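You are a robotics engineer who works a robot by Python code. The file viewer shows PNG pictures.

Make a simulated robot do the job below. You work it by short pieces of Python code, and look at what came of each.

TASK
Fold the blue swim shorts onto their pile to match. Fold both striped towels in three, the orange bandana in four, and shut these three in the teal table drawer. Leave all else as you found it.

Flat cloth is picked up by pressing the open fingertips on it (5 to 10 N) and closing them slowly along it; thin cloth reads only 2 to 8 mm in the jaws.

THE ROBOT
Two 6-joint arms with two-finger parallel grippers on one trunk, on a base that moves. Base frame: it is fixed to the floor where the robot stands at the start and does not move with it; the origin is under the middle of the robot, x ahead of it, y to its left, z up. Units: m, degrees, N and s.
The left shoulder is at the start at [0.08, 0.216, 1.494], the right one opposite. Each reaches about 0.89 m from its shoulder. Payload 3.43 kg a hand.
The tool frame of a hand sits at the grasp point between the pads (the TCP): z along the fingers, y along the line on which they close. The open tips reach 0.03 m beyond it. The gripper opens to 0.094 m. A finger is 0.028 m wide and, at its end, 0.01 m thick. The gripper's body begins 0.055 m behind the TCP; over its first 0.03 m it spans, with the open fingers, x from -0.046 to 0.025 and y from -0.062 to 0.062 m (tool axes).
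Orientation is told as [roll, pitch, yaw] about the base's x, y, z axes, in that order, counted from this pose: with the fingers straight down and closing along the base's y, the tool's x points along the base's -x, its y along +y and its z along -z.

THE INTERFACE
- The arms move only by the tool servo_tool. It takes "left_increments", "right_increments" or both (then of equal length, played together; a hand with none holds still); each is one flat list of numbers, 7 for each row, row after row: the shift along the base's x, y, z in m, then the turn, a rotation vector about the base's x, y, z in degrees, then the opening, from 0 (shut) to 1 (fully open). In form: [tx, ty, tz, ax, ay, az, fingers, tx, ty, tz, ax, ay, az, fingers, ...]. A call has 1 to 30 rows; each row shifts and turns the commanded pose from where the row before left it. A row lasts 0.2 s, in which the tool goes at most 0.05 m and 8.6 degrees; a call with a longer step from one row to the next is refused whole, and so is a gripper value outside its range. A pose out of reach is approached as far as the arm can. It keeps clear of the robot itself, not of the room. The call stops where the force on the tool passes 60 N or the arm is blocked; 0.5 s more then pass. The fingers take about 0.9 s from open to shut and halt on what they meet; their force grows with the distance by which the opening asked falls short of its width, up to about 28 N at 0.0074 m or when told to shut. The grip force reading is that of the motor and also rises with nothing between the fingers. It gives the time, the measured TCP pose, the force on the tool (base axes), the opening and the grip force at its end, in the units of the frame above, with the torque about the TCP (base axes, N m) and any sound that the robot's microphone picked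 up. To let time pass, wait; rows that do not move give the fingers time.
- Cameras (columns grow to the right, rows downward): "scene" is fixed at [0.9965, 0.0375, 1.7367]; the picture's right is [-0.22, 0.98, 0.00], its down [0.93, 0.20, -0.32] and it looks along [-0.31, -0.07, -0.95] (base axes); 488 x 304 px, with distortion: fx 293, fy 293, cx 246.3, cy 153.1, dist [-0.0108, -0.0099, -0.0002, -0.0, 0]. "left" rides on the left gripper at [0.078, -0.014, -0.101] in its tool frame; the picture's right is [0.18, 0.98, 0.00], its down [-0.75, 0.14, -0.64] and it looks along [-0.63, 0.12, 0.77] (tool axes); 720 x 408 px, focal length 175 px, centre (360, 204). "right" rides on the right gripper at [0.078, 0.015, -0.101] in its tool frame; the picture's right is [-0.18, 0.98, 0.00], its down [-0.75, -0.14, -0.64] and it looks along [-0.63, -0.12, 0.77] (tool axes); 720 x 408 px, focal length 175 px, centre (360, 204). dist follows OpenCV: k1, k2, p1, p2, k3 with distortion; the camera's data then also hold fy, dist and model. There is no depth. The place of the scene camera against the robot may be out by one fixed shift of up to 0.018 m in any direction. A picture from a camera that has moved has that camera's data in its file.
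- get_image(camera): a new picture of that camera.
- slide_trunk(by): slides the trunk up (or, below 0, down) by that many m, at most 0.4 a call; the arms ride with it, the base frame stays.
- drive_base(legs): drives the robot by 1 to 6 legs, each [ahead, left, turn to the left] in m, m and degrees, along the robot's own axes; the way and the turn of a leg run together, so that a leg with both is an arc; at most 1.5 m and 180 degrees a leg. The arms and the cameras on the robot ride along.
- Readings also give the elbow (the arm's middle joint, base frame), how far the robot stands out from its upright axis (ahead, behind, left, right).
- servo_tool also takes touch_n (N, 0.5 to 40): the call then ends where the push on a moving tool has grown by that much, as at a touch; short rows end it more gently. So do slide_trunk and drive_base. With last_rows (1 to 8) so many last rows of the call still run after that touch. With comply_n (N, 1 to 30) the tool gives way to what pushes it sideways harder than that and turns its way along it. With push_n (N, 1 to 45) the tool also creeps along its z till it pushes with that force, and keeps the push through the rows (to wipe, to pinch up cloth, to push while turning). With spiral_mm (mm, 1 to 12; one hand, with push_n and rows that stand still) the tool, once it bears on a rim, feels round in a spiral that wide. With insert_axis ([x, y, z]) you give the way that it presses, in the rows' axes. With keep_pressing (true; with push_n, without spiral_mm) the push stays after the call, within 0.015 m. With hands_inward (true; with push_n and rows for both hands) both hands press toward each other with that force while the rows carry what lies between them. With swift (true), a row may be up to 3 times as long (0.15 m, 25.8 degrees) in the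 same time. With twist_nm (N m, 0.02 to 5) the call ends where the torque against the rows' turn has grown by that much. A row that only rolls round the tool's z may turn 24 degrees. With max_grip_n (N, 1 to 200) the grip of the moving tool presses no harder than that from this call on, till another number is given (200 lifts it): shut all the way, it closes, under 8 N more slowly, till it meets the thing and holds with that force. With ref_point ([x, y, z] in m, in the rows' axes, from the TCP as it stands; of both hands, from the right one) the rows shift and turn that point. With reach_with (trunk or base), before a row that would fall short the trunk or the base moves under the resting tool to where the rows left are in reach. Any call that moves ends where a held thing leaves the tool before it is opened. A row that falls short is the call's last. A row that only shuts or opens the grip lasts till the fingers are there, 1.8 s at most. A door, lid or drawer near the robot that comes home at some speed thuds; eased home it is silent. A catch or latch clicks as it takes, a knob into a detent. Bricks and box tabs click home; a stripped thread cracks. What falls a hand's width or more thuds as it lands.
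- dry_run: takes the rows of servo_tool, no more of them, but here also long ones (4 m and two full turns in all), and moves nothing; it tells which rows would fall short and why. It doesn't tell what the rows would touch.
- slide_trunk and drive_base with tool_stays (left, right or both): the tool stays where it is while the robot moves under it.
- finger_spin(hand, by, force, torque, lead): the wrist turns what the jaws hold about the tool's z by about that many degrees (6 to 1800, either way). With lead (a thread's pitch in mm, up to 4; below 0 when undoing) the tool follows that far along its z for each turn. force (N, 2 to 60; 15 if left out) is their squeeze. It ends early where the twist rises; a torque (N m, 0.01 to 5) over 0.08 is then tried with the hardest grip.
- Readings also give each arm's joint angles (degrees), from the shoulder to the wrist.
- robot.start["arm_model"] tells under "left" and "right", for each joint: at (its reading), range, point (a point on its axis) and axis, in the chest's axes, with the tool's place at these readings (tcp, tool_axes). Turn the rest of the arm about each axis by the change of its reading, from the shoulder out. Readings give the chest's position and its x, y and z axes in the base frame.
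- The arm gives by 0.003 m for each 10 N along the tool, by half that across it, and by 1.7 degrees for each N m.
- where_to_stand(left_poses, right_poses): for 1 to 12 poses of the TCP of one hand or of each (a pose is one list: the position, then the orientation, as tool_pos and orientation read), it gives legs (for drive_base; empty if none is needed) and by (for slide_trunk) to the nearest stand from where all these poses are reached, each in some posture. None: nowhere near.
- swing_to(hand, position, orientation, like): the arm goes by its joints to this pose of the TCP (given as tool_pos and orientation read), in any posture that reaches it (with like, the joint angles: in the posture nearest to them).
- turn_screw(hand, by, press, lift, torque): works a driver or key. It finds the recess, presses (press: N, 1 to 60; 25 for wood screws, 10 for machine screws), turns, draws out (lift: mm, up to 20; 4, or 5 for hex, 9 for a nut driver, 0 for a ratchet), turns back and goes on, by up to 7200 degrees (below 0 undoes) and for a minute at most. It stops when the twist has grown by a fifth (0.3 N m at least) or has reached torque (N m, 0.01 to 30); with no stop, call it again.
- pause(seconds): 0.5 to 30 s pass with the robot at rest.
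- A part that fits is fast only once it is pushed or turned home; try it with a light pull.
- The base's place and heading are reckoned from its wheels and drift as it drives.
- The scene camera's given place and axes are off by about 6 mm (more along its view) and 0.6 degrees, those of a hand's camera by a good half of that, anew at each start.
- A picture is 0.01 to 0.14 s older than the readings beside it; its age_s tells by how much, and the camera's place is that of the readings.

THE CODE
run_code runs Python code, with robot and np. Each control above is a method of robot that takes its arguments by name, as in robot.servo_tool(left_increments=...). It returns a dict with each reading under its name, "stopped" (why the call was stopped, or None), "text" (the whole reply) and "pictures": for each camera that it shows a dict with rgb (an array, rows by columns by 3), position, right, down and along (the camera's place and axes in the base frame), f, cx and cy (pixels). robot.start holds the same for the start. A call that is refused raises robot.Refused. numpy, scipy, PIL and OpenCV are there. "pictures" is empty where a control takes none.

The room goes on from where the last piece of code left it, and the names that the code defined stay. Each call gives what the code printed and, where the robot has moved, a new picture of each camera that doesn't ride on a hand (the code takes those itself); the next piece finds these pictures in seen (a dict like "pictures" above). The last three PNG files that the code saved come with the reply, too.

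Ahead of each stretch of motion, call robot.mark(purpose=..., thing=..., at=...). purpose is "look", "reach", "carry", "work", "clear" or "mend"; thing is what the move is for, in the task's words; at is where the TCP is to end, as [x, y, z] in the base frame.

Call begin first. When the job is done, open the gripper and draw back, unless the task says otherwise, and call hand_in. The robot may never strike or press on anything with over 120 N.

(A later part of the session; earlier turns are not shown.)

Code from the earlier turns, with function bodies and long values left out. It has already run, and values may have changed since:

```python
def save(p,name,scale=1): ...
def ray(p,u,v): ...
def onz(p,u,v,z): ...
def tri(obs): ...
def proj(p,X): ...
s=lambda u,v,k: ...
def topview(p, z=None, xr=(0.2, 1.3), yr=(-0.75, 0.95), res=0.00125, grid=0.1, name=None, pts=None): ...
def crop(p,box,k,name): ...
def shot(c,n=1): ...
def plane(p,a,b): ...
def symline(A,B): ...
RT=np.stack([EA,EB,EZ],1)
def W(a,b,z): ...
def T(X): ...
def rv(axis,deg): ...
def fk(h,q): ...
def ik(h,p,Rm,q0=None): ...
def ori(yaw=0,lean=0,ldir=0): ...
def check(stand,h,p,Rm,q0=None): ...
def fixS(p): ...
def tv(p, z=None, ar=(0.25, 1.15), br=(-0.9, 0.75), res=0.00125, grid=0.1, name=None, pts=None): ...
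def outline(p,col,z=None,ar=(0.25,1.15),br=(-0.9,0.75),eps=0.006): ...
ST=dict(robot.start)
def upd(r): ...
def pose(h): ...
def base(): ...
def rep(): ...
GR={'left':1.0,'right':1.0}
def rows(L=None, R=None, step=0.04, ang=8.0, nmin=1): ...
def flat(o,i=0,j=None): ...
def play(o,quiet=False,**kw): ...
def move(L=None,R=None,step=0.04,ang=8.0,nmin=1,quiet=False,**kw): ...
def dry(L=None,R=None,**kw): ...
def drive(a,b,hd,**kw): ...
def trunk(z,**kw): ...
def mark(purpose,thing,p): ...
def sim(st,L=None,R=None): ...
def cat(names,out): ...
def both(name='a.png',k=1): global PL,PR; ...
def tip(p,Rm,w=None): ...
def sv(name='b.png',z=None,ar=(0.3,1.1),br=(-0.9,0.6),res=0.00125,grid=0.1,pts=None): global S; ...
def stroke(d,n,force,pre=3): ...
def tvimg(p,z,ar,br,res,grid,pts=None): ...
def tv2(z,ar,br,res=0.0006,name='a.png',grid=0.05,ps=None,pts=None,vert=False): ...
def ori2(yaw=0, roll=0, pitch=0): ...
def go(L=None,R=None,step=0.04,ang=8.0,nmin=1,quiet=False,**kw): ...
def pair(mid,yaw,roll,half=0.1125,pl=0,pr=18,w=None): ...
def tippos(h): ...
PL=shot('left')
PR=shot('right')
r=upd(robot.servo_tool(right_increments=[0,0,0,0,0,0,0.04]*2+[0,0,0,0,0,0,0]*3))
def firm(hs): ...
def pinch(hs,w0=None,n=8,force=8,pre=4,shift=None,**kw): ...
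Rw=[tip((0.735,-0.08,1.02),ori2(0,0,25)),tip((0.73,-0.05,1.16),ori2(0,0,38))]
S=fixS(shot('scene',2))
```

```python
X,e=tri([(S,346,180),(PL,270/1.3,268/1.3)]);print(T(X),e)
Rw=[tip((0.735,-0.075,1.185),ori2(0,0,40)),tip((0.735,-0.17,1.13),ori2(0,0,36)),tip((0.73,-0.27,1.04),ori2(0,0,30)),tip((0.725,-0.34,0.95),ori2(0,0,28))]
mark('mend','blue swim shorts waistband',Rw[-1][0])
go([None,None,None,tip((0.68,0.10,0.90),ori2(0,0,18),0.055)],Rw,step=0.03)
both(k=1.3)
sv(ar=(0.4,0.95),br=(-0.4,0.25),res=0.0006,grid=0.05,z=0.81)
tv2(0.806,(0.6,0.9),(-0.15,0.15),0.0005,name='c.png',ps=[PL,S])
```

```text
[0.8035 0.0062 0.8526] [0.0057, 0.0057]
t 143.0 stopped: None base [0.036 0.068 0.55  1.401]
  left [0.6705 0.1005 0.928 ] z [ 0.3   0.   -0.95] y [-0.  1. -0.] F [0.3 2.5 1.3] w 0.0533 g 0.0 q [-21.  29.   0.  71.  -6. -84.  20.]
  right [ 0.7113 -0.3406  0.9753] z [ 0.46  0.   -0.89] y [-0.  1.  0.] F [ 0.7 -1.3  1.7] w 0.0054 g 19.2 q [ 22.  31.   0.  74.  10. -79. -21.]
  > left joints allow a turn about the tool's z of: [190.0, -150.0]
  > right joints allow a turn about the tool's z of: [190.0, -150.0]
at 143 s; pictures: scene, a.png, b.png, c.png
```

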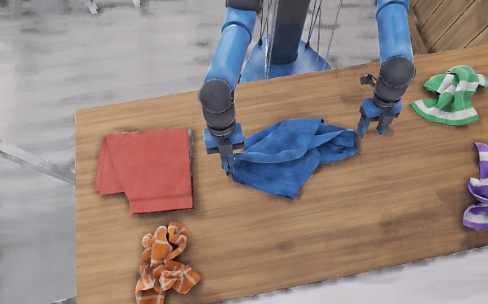

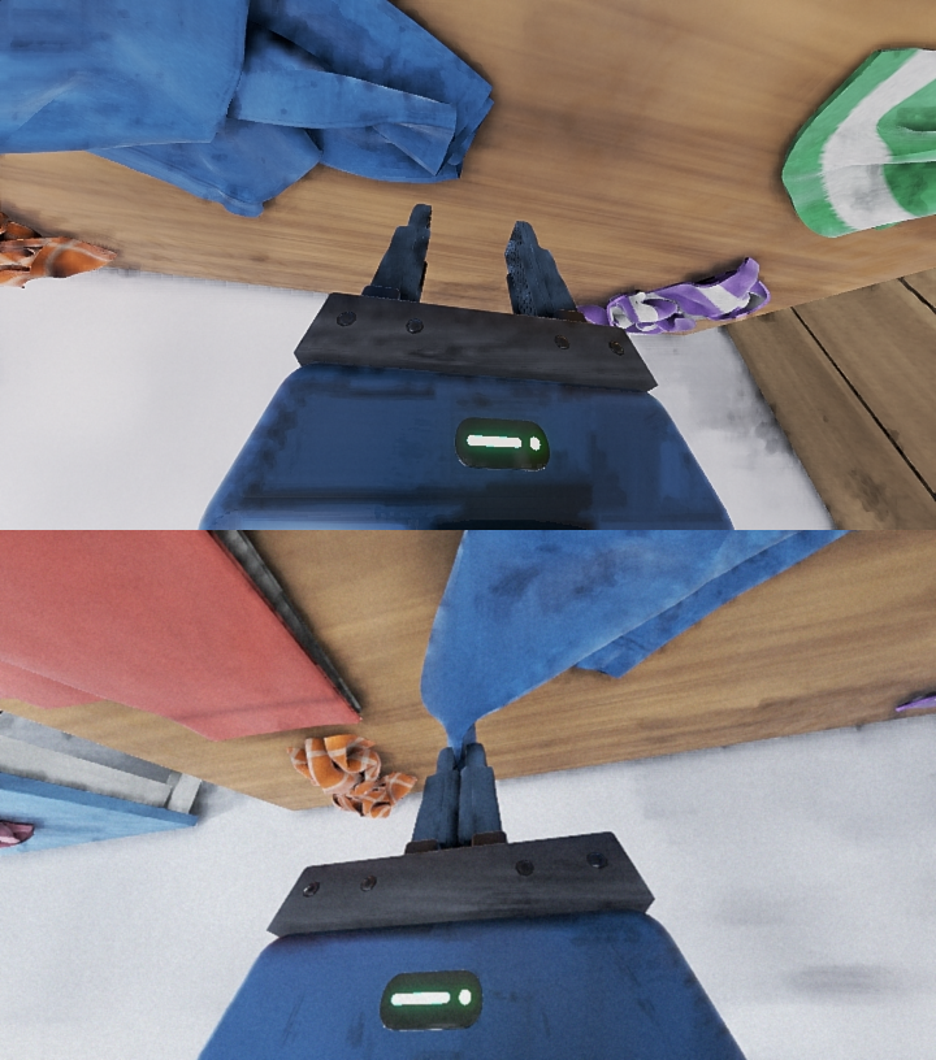

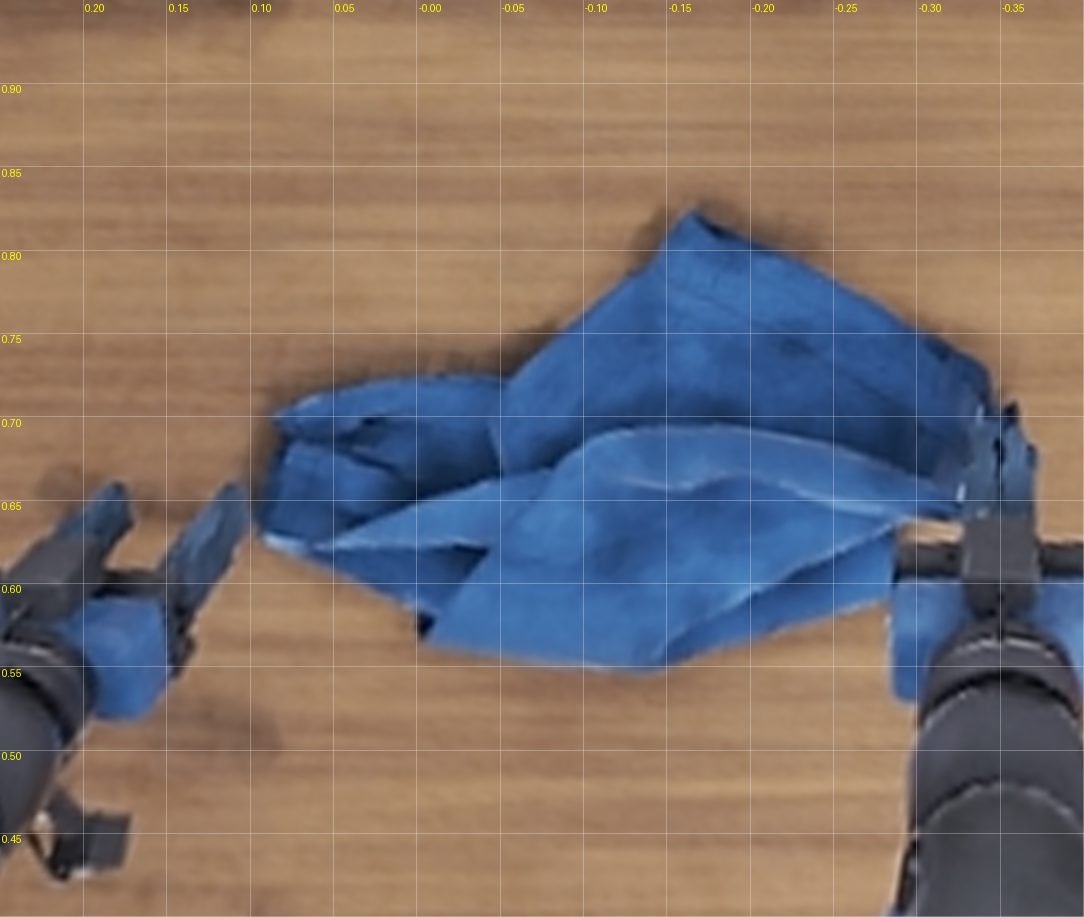

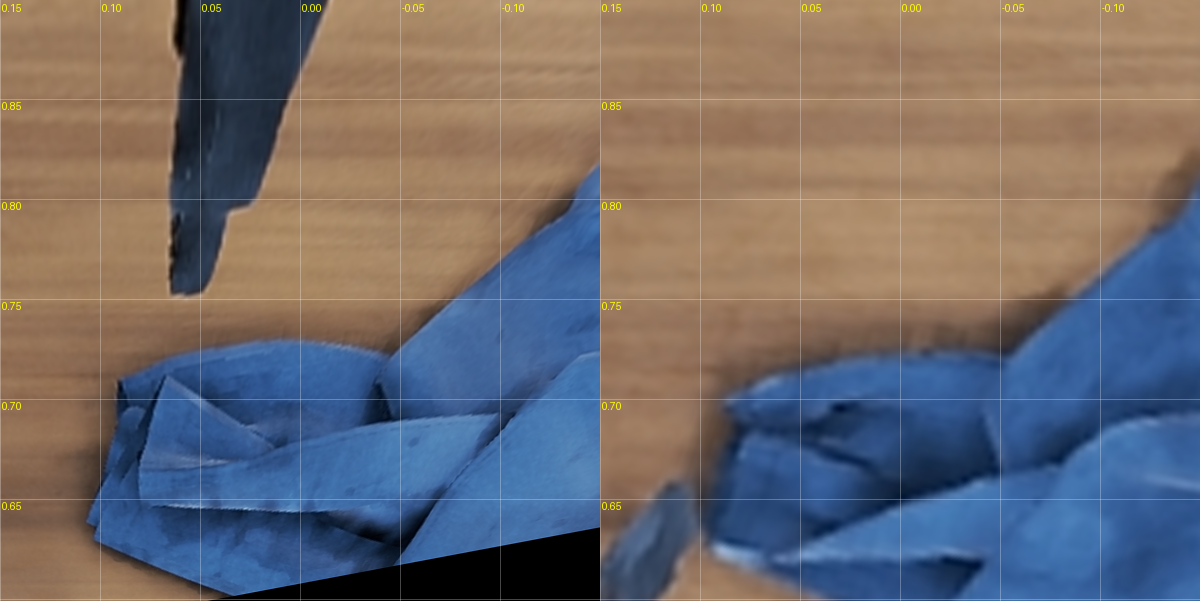

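```python
mark('reach','blue swim shorts waistband',(0.78,-0.18,0.836))
drive(0.15,-0.10,0,tool_stays='right')
oL=ori2(-27,0,25)
go([tip((0.775,-0.172,0.875),oL,0.055)])
both(k=1.3)
S=fixS(shot('scene',2))
tv2(0.806,(0.65,0.92),(-0.32,-0.05),0.0005,name='c.png',ps=[PL,PR,S])
```

```text
t 147.9 stopped: None base [ 0.148 -0.105  0.05   1.401]
  left [ 0.7834 -0.0768  0.9288] z [ 0.31 -0.   -0.95] y [0. 1. 0.] F [1.2 3.  1.1] w 0.0533 g 0.1 q [-21.  29.   0.  71.  -6. -84.  20.]
  right [ 0.711  -0.3428  0.9757] z [ 0.47  0.   -0.88] y [-0.01  1.    0.  ] F [ 0.7 -1.7 -0.1] w 0.0054 g 18.8 q [  4.   8.   0. 108.   2. -89.  -3.]
t 149.2 stopped: None base [ 0.148 -0.105  0.05   1.401]
  left [ 0.7633 -0.1671  0.9019] z [ 0.38 -0.19 -0.91] y [0.45 0.89 0.  ] F [1.4 3.1 1.6] w 0.0533 g 0.2 q [-28.  27.   0.  68.  -0. -70.   0.]
  right [ 0.7114 -0.3436  0.9756] z [ 0.47  0.   -0.88] y [-0.01  1.    0.  ] F [ 0.7 -1.1  0.8] w 0.0054 g 19.2 q [  4.   8.   0. 108.   2. -89.  -3.]
  > left joints allow a turn about the tool's z of: [170.0, -170.0]
at 149 s; pictures: scene, a.png, c.png
```

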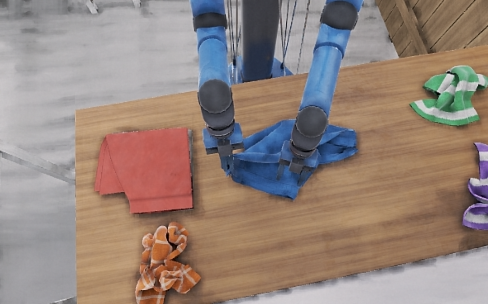

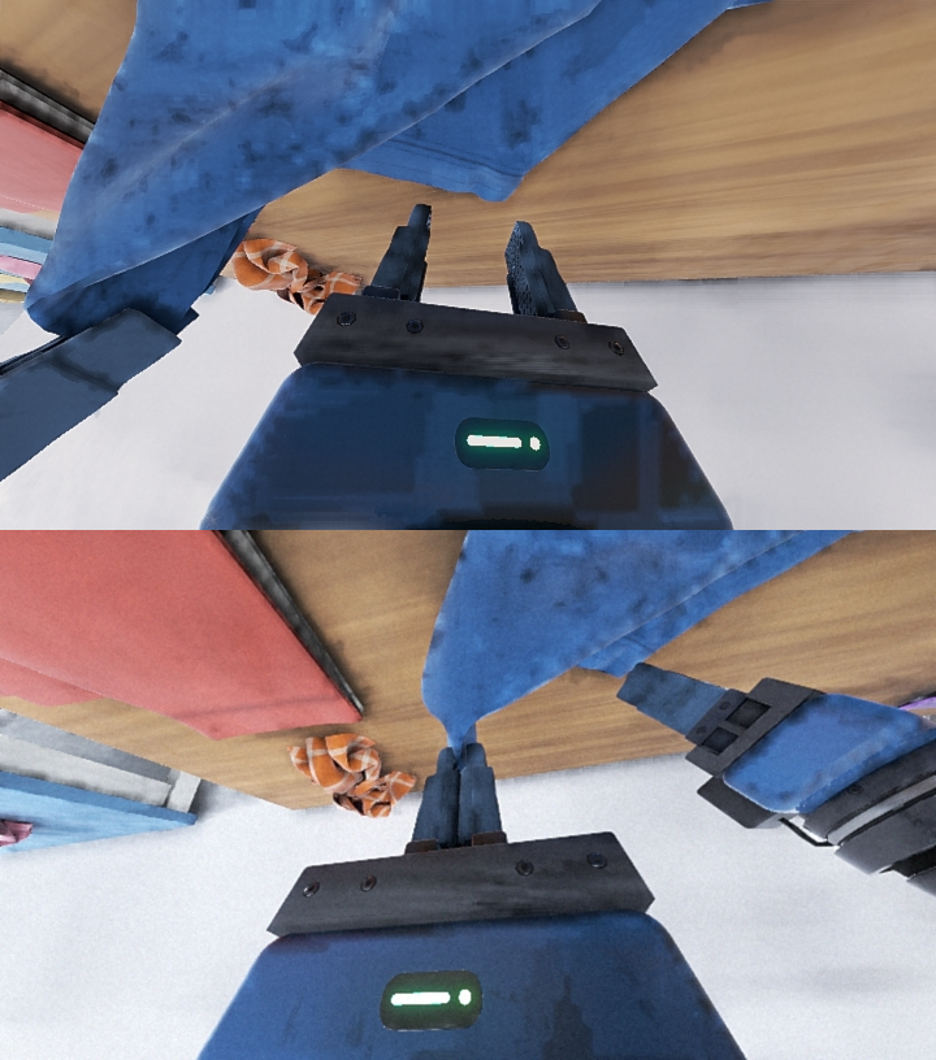

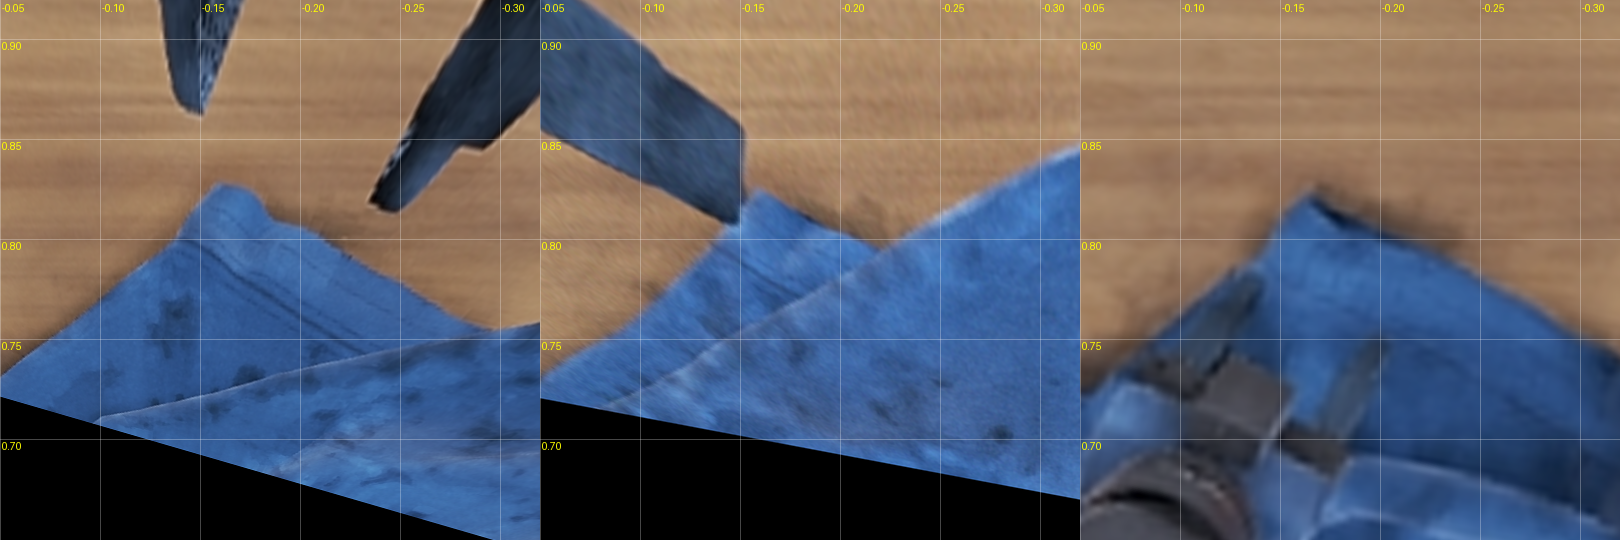

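```python
oL=ori2(-31,0,25)
go([tip((0.795,-0.181,0.84),oL,0.045),tip((0.797,-0.182,0.817),oL,0.045)],step=0.025,quiet=True)
pinch(['left'],n=7,pre=5,shift={'left':(-0.004,-0.007,0)})
mark('mend','blue swim shorts',(0.56,0.05,1.3))
go([tip((0.785,-0.17,0.86),ori2(-25,0,25))],step=0.03)
PL=shot('left');save(PL,'a.png',1.5)
```

```text
t 153.4 stopped: None base [ 0.148 -0.105  0.05   1.401]
  left [ 0.7895 -0.1845  0.8362] z [ 0.37 -0.22 -0.9 ] y [0.51 0.86 0.  ] F [2.1 3.5 8. ] w 0.0061 g 6.2 q [-27.  38.   0.  38.   2. -50.  -5.]
  right [ 0.7108 -0.3431  0.976 ] z [ 0.47  0.   -0.88] y [-0.01  1.    0.  ] F [-0.1 -1.1  0.6] w 0.0054 g 19.0 q [  4.   8.   0. 108.   2. -89.  -3.]
  > left joints allow a turn about the tool's z of: [160.0, -170.0]
re-ordered ['left']
t 160.3 stopped: None base [ 0.148 -0.105  0.05   1.401]
  left [ 0.7898 -0.1846  0.8369] z [ 0.36 -0.22 -0.91] y [0.51 0.86 0.  ] F [1.2 1.5 0.9] w 0.0058 g 5.1 q [-27.  38.   0.  38.   2. -51.  -5.]
  right [ 0.7114 -0.3433  0.9756] z [ 0.47  0.   -0.88] y [-0.01  1.    0.  ] F [0.8 0.  0.2] w 0.0054 g 18.7 q [  4.   8.   0. 108.   2. -89.  -3.]
  > left joints allow a turn about the tool's z of: [160.0, -170.0]
t 161.3 stopped: None base [ 0.148 -0.105  0.05   1.401]
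  left [ 0.7722 -0.1644  0.8812] z [ 0.38 -0.18 -0.91] y [ 0.43  0.9  -0.  ] F [0.  0.9 0.7] w 0.0058 g 3.9 q [-27.  29.   0.  62.  -1. -66.   2.]
  right [ 0.7121 -0.3437  0.9752] z [ 0.46  0.   -0.89] y [-0.01  1.    0.  ] F [ 0.4 -1.3  0.4] w 0.0054 g 18.7 q [  4.   8.   0. 108.   2. -89.  -3.]
  > left joints allow a turn about the tool's z of: [170.0, -170.0]
at 161 s; pictures: scene, a.png
```

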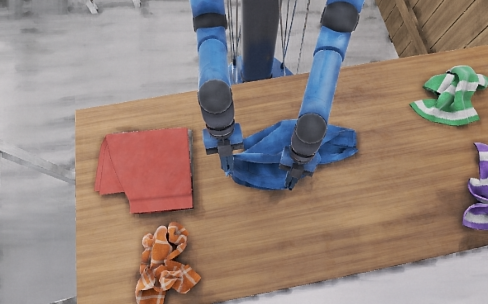

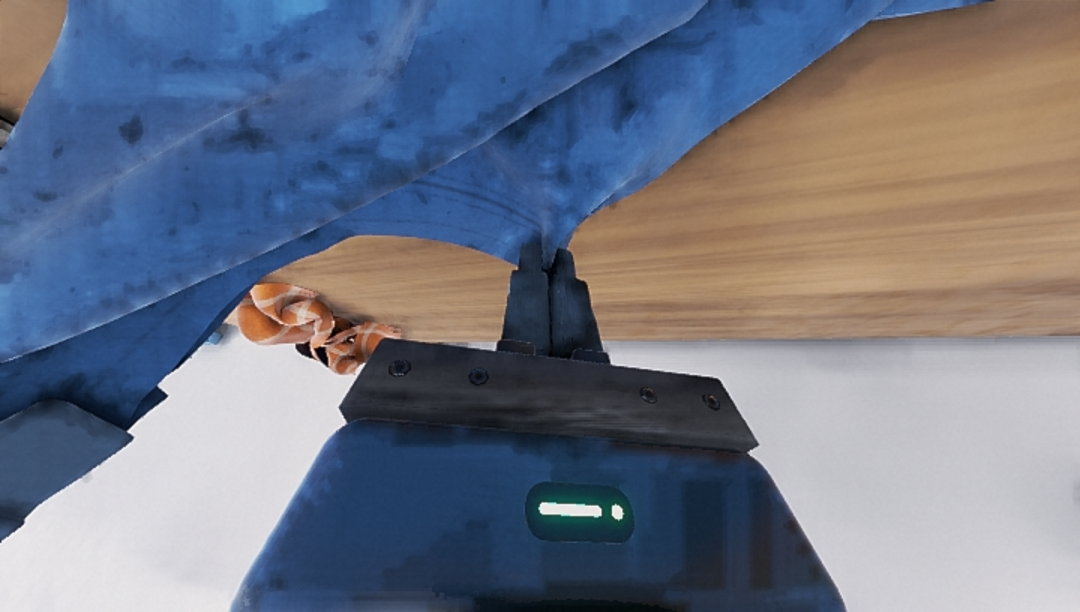

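```python
r=upd(robot.servo_tool(left_increments=[0,0,0,0,0,0,0]*4,max_grip_n=26));rep()
```

```text
t 162.2 stopped: None base [ 0.148 -0.105  0.05   1.401]
  left [ 0.7718 -0.1643  0.8816] z [ 0.38 -0.18 -0.91] y [ 0.43  0.9  -0.  ] F [0.  0.3 0.4] w 0.0058 g 4.7 q [-27.  29.   0.  62.  -1. -66.   2.]
  right [ 0.7115 -0.3433  0.9756] z [ 0.47  0.   -0.88] y [-0.01  1.    0.  ] F [ 1.1 -1.   1.2] w 0.0054 g 19.2 q [  4.   8.   0. 108.   2. -89.  -3.]
  > left joints allow a turn about the tool's z of: [170.0, -170.0]
at 162 s; pictures: scene
```

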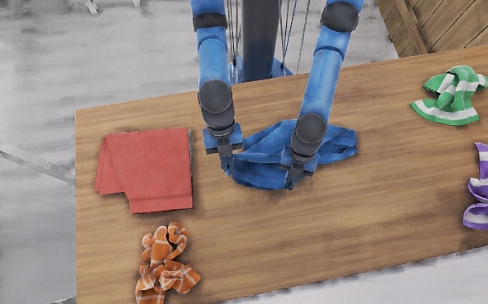

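```python
Lw=[tip((0.755,-0.10,0.96),ori2(-10,0,28)),tip((0.735,0.0,1.10),ori2(0,0,45)),tip((0.72,0.065,1.27),ori2(0,0,62))]
Rw=[tip((0.73,-0.325,0.98),ori2(0,0,30)),tip((0.73,-0.25,1.10),ori2(0,0,45)),tip((0.72,-0.19,1.27),ori2(0,0,62))]
sim(base(),Lw,Rw)
go(Lw,Rw,step=0.03,quiet=True)
trunk(1.45)
both(k=1.3)
```

```text
left [ 0.741 -0.098  0.986] [-25.  19.   0.  95.  -7. -87.  13.] err 0.0 elbow [0.37 0.05 1.07]
left [0.714 0.    1.121] [-18.  13.   0. 125. -13. -94.  12.] err 0.0 elbow [0.34 0.07 1.06]
left [0.694 0.065 1.284] [  -9.   23.    0.  143.   -8. -104.    2.] err 0.0 elbow [0.4  0.08 1.08]
right [ 0.715 -0.325  1.006] [  1.   9.   0. 112.   0. -92.  -1.] err 0.0 elbow [ 0.32 -0.32  1.05]
right [ 0.709 -0.25   1.121] [-12.  11.   0. 128.  -8. -94.   8.] err 0.0 elbow [ 0.33 -0.3   1.05]
right [ 0.694 -0.19   1.284] [ -25.   25.    0.  138.  -22. -102.    7.] err 0.0 elbow [ 0.4  -0.24  1.09]
t 167.6 stopped: None base [ 0.148 -0.105  0.05   1.45 ]
  left [0.6934 0.0643 1.3329] z [ 0.88  0.01 -0.47] y [-0.01  1.    0.  ] F [4.6 2.3 0.8] w 0.0054 g 4.4 q [ -10.   23.    0.  143.   -9. -104.    2.]
  right [ 0.6931 -0.19    1.3323] z [ 0.88  0.   -0.47] y [-0.  1.  0.] F [ 1.  -1.8  1.5] w 0.0054 g 19.0 q [ -24.   25.    0.  138.  -22. -102.    7.]
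at 168 s; pictures: scene, a.png
```

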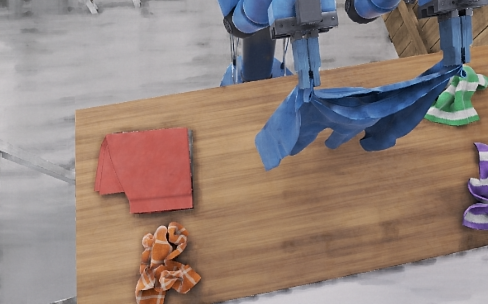

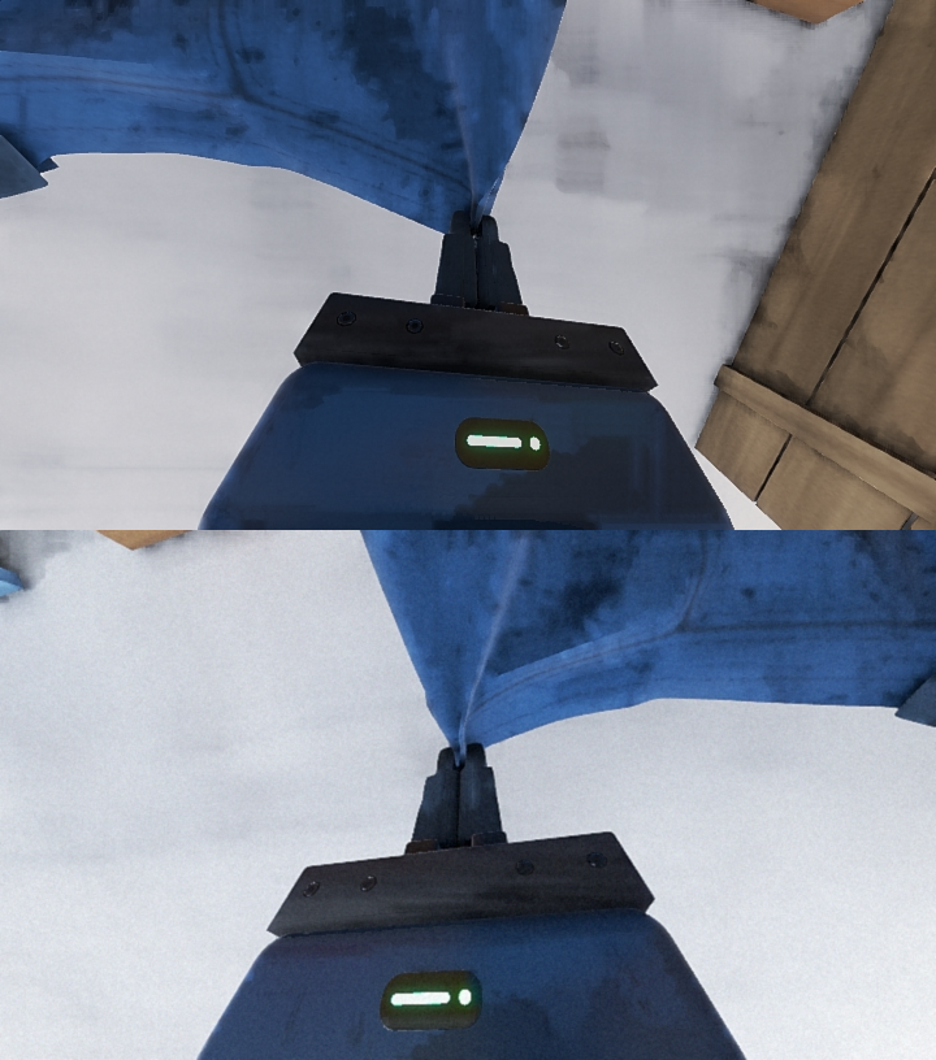

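```python
go([tip((0.72,0.088,1.325),ori2(0,0,62))],[tip((0.72,-0.195,1.325),ori2(0,0,62))],nmin=2,quiet=True)
drive(-0.165,-0.10,0)
both(k=1.0)
Lw=[tip((0.415,0.09,1.285),ori2(0,0,60)),tip((0.50,0.09,1.215),ori2(0,0,56)),tip((0.665,0.09,1.06),ori2(0,0,48))]
Rw=[(w[0]+np.array([0,-0.283,0]),w[1],None) for w in Lw]
sim(base(),Lw,Rw)
```

```text
t 174.8 stopped: None base [-0.156 -0.1    0.05   1.45 ]
  left [0.3899 0.0869 1.3405] z [ 0.88 -0.02 -0.47] y [ 0.02  1.   -0.  ] F [ 3.8 -6.6  0.9] w 0.0065 g 6.7 q [  -5.   24.    0.  144.   -3. -105.    1.]
  right [ 0.3891 -0.1904  1.3403] z [ 0.88  0.01 -0.47] y [-0.01  1.    0.01] F [-0.1  8.4  0.9] w 0.0058 g 20.2 q [ -24.   26.    0.  139.  -21. -104.    7.]
left [0.389 0.09  1.3  ] [  -5.   18.    0.  142.   -5. -100.    2.] err 0.0 elbow [0.07 0.1  1.12]
left [0.475 0.09  1.232] [ -4.  20.   0. 122.  -3. -86.   2.] err 0.0 elbow [0.08 0.11 1.12]
left [0.643 0.09  1.08 ] [ -3.  37.   0.  65.  -2. -55.   3.] err 0.0 elbow [0.17 0.1  1.18]
right [ 0.389 -0.193  1.3  ] [-23.  20.   0. 138. -20. -99.   9.] err 0.0 elbow [ 0.07 -0.25  1.12]
right [ 0.475 -0.193  1.232] [-18.  22.   0. 118. -15. -86.  11.] err 0.0 elbow [ 0.08 -0.26  1.13]
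right [ 0.643 -0.193  1.08 ] [-12.  40.   0.  61. -11. -54.  15.] err 0.0 elbow [ 0.18 -0.26  1.2 ]
at 175 s; pictures: scene, a.png
```

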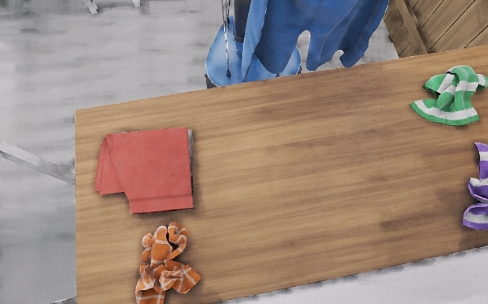

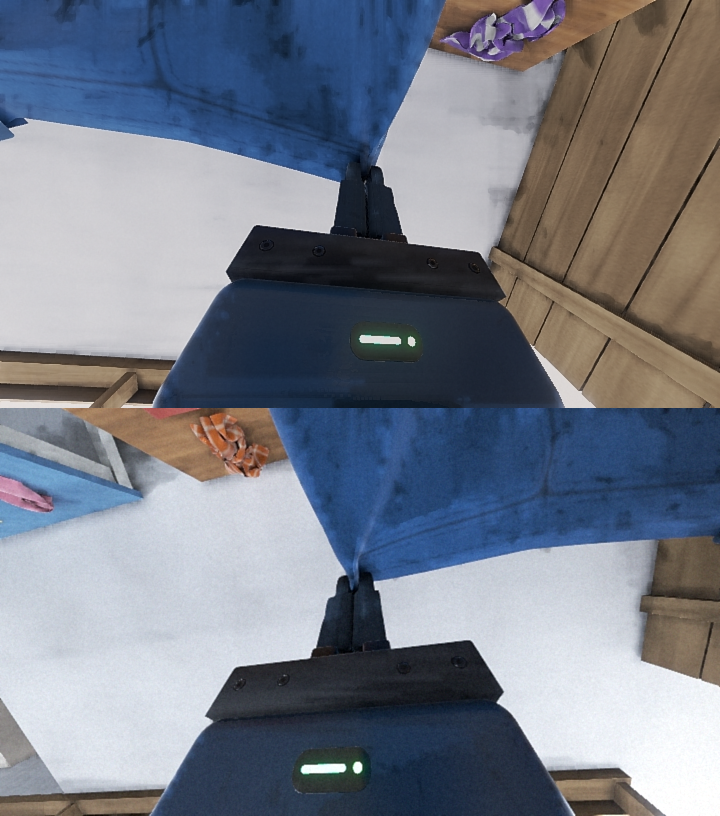

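```python
Lw=[tip((0.42,0.081,1.285),ori2(0,0,60)),tip((0.50,0.081,1.215),ori2(0,0,56)),tip((0.665,0.081,1.06),ori2(0,0,48))]
Rw=[(w[0]+np.array([0,-0.266,0]),w[1],None) for w in Lw]
mark('mend','blue swim shorts',(0.87,0.08,0.845))
go(Lw,Rw,step=0.03)
sv(ar=(0.25,1.05),br=(-0.5,0.4),res=0.0008,grid=0.05,z=0.805)
```

```text
t 179.1 stopped: None base [-0.156 -0.1    0.05   1.45 ]
  left [0.6436 0.0813 1.0788] z [ 0.74 -0.   -0.67] y [0. 1. 0.] F [2.6 3.3 2.8] w 0.0054 g 4.2 q [ -3.  37.   0.  65.  -3. -54.   4.]
  right [ 0.6436 -0.1851  1.0793] z [ 0.74  0.   -0.67] y [-0.  1.  0.] F [1.5 0.2 0.6] w 0.0054 g 19.6 q [-13.  40.   0.  60. -12. -53.  16.]
  > left joints allow a turn about the tool's z of: [170.0, -160.0]
  > right joints allow a turn about the tool's z of: [150.0, -180.0]
at 180 s; pictures: scene, b.png
```

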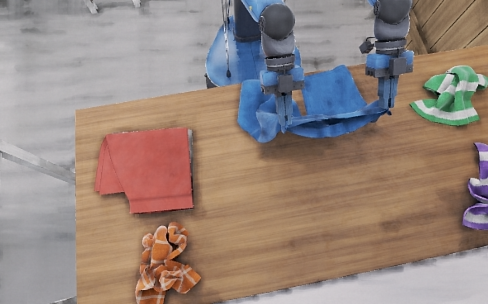

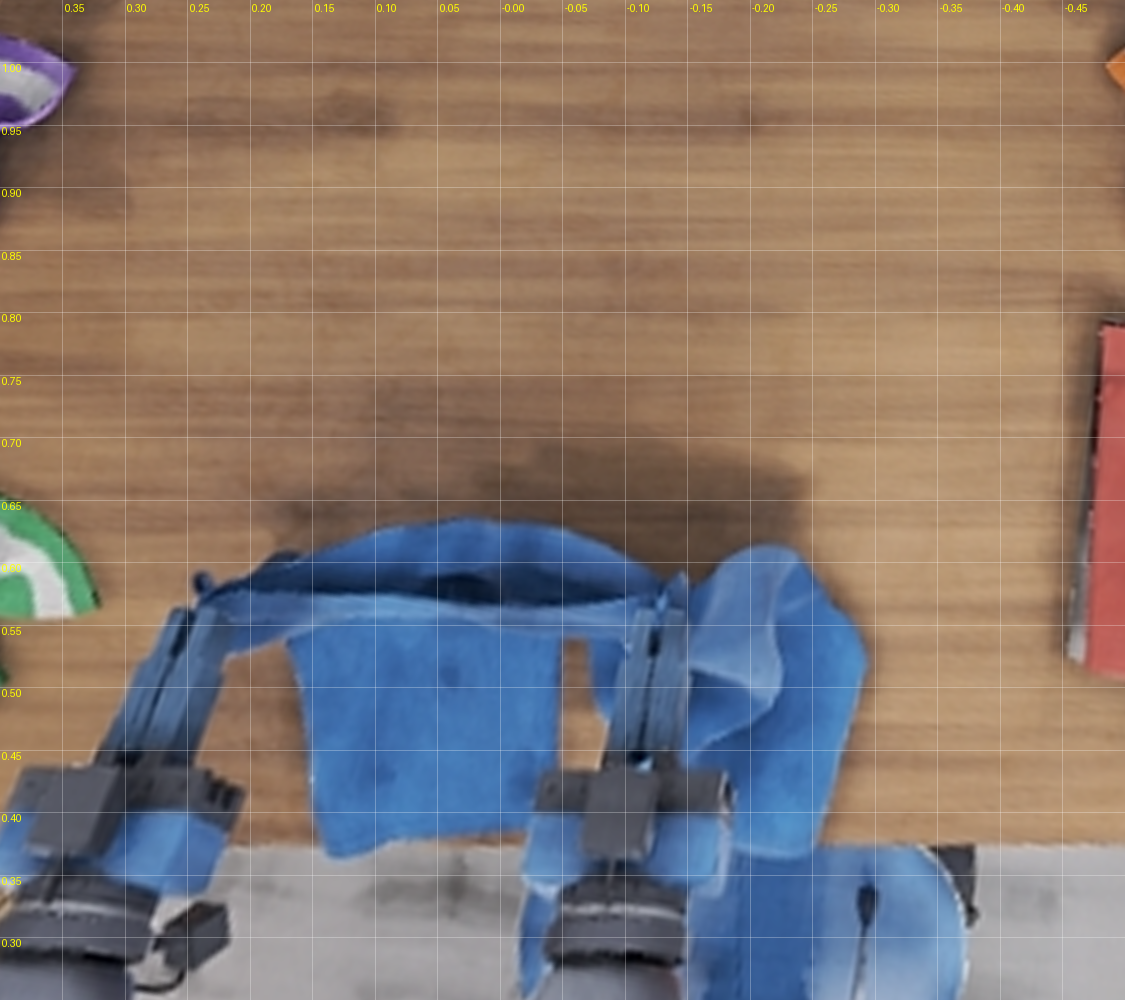

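```python
drive(0.19,-0.07,0,tool_stays='both')
Lw=[tip((0.77,0.081,0.97),ori2(0,0,44)),tip((0.855,0.081,0.88),ori2(0,0,40)),tip((0.885,0.081,0.822),ori2(0,0,38))]
Rw=[(w[0]+np.array([0,-0.266,0]),w[1],None) for w in Lw]
sim(base(),Lw,Rw)
go(Lw,Rw,step=0.03)
both(k=1.3)
sv(ar=(0.25,1.05),br=(-0.5,0.4),res=0.0008,grid=0.05,z=0.805)
```

```text
t 187.8 stopped: None base [ 0.199 -0.072 -0.05   1.45 ]
  left [0.6456 0.0844 1.0791] z [ 0.74  0.   -0.67] y [-0.  1.  0.] F [4.  3.3 2.4] w 0.0054 g 4.0 q [-16. -16.   0. 136. -12. -73.  14.]
  right [ 0.647  -0.1815  1.0789] z [ 0.74  0.01 -0.67] y [-0.01  1.    0.  ] F [ 1.9 -0.4  0.5] w 0.0054 g 19.2 q [-25. -14.   0. 134. -19. -76.  22.]
left [0.749 0.081 0.992] [-11.  -3.   0. 109.  -8. -63.  12.] err 0.0 elbow [0.3  0.14 1.09]
left [0.836 0.081 0.903] [ -8.  12.   0.  77.  -7. -49.  11.] err 0.0 elbow [0.39 0.13 1.1 ]
left [0.867 0.081 0.846] [ -8.  22.   0.  53.  -8. -37.  12.] err 0.0 elbow [0.45 0.12 1.13]
right [ 0.749 -0.185  0.992] [-17.  -1.   0. 107. -13. -64.  19.] err 0.0 elbow [ 0.31 -0.28  1.09]
right [ 0.836 -0.185  0.903] [-14.  14.   0.  75. -11. -50.  18.] err 0.0 elbow [ 0.4  -0.26  1.11]
right [ 0.867 -0.185  0.846] [-13.  24.   0.  50. -13. -37.  20.] err 0.0 elbow [ 0.45 -0.25  1.13]
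t 191.0 stopped: None base [ 0.199 -0.072 -0.05   1.45 ]
  left [0.8671 0.0807 0.846 ] z [ 0.62 -0.   -0.79] y [ 0.  1. -0.] F [2.1 2.8 1.3] w 0.0054 g 4.3 q [ -8.  23.   0.  50.  -8. -36.  12.]
  right [ 0.8665 -0.1847  0.8456] z [ 0.62  0.   -0.78] y [0. 1. 0.] F [ 0.5 -1.   1.8] w 0.0054 g 19.2 q [-12.  25.   0.  48. -13. -36.  21.]
  > left joints allow a turn about the tool's z of: [180.0, -160.0]
  > right joints allow a turn about the tool's z of: [150.0, -190.0]
at 191 s; pictures: scene, a.png, b.png
```

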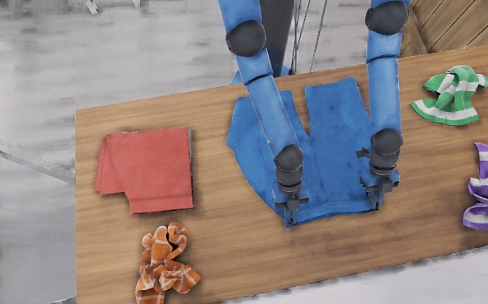

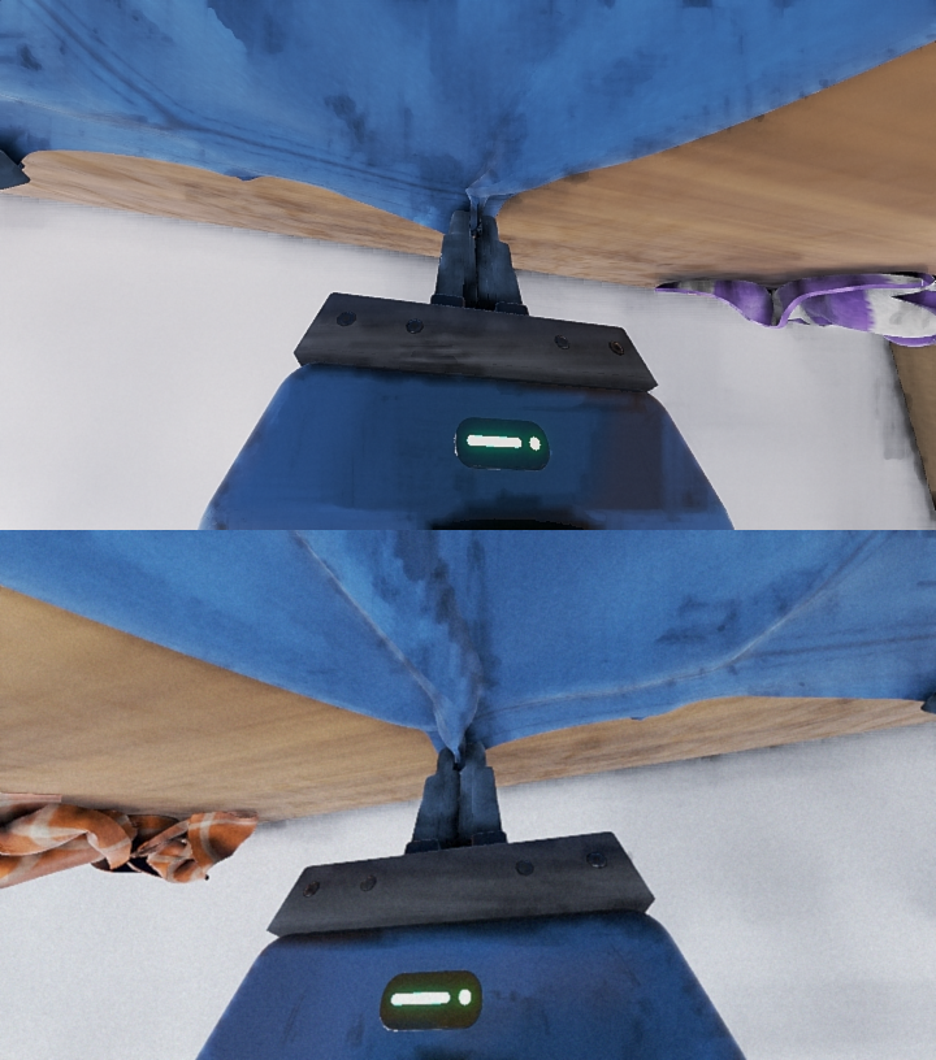

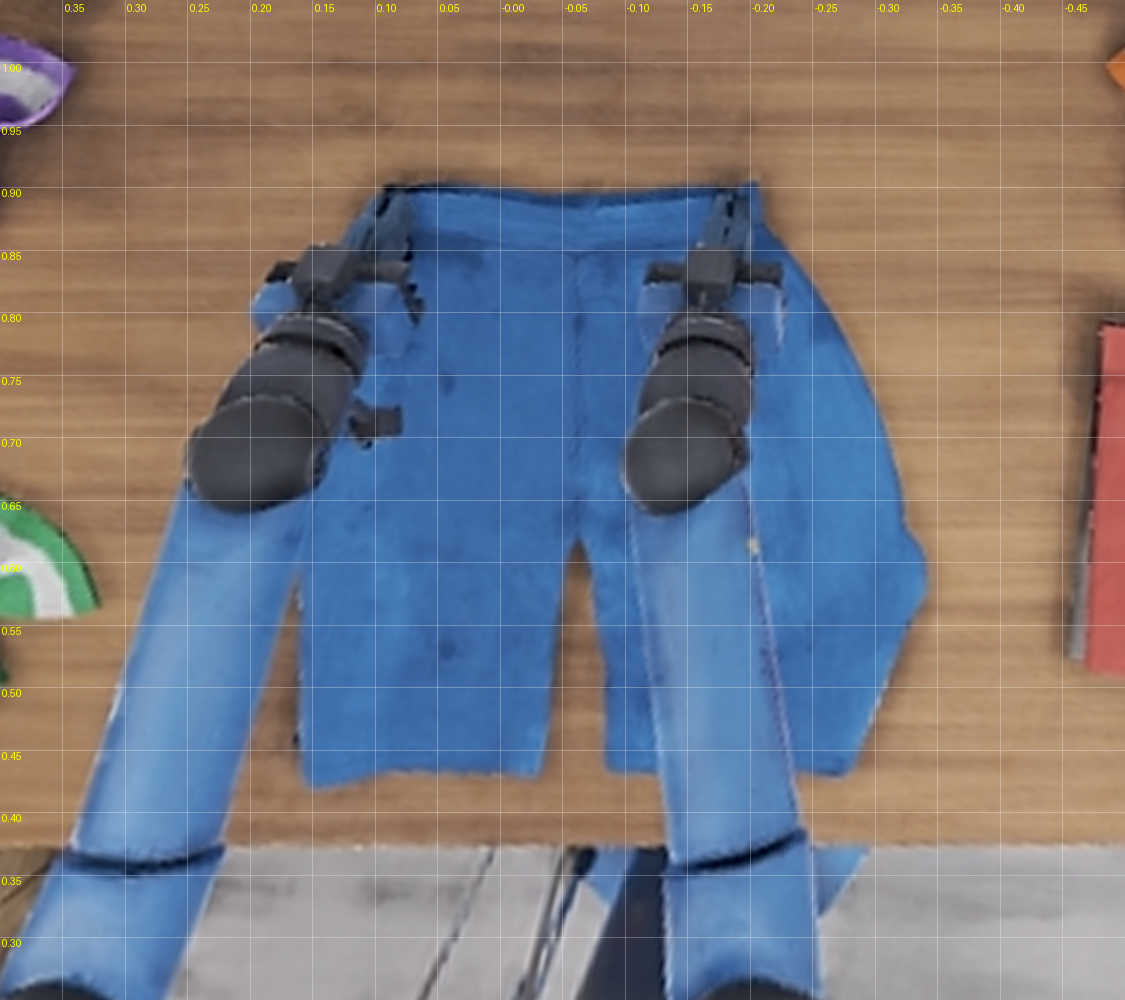

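```python
mark('clear','blue swim shorts',(0.80,0.12,0.9))
o=ori2(0,0,34)
go([tip((0.887,0.081,0.8135),o),tip((0.887,0.104,0.8130),o,0.048)],[tip((0.887,-0.185,0.8135),o),tip((0.887,-0.213,0.8130),o,0.058)],step=0.008,nmin=2,quiet=True)
mark('reach','blue swim shorts hems',(0.5,-0.3,0.9))
Lw=[tip((0.86,0.108,0.87),ori2(0,0,30),0.05),tip((0.72,0.16,0.93),ori2(0,0,15),0.05)];Rw=[tip((0.86,-0.217,0.87),ori2(0,0,30),0.058),tip((0.72,-0.30,0.93),ori2(0,0,15),0.05)]
go(Lw,Rw,quiet=True)
drive(0.0,-0.07,0)
both(k=1.3)
sv(ar=(0.25,1.05),br=(-0.5,0.4),res=0.0008,grid=0.05,z=0.805)
tv2(0.805,(0.35,0.8),(-0.4,0.25),0.0007,name='c.png',vert=True)
```

```text
t 197.1 stopped: None base [-0.005 -0.072  0.35   1.45 ]
  left [0.5111 0.1629 0.96  ] z [ 0.26  0.   -0.97] y [0. 1. 0.] F [0.6 2.1 1. ] w 0.0486 g 0.1 q [  2.   6.   0. 102.   1. -93.  -2.]
  right [ 0.5114 -0.2966  0.9593] z [ 0.26 -0.   -0.97] y [-0.  1. -0.] F [ 1.1 -0.6  1.4] w 0.05 g 0.1 q [  2.   6.   0. 103.   0. -93.  -2.]
at 197 s; pictures: scene, a.png, b.png, c.png
```

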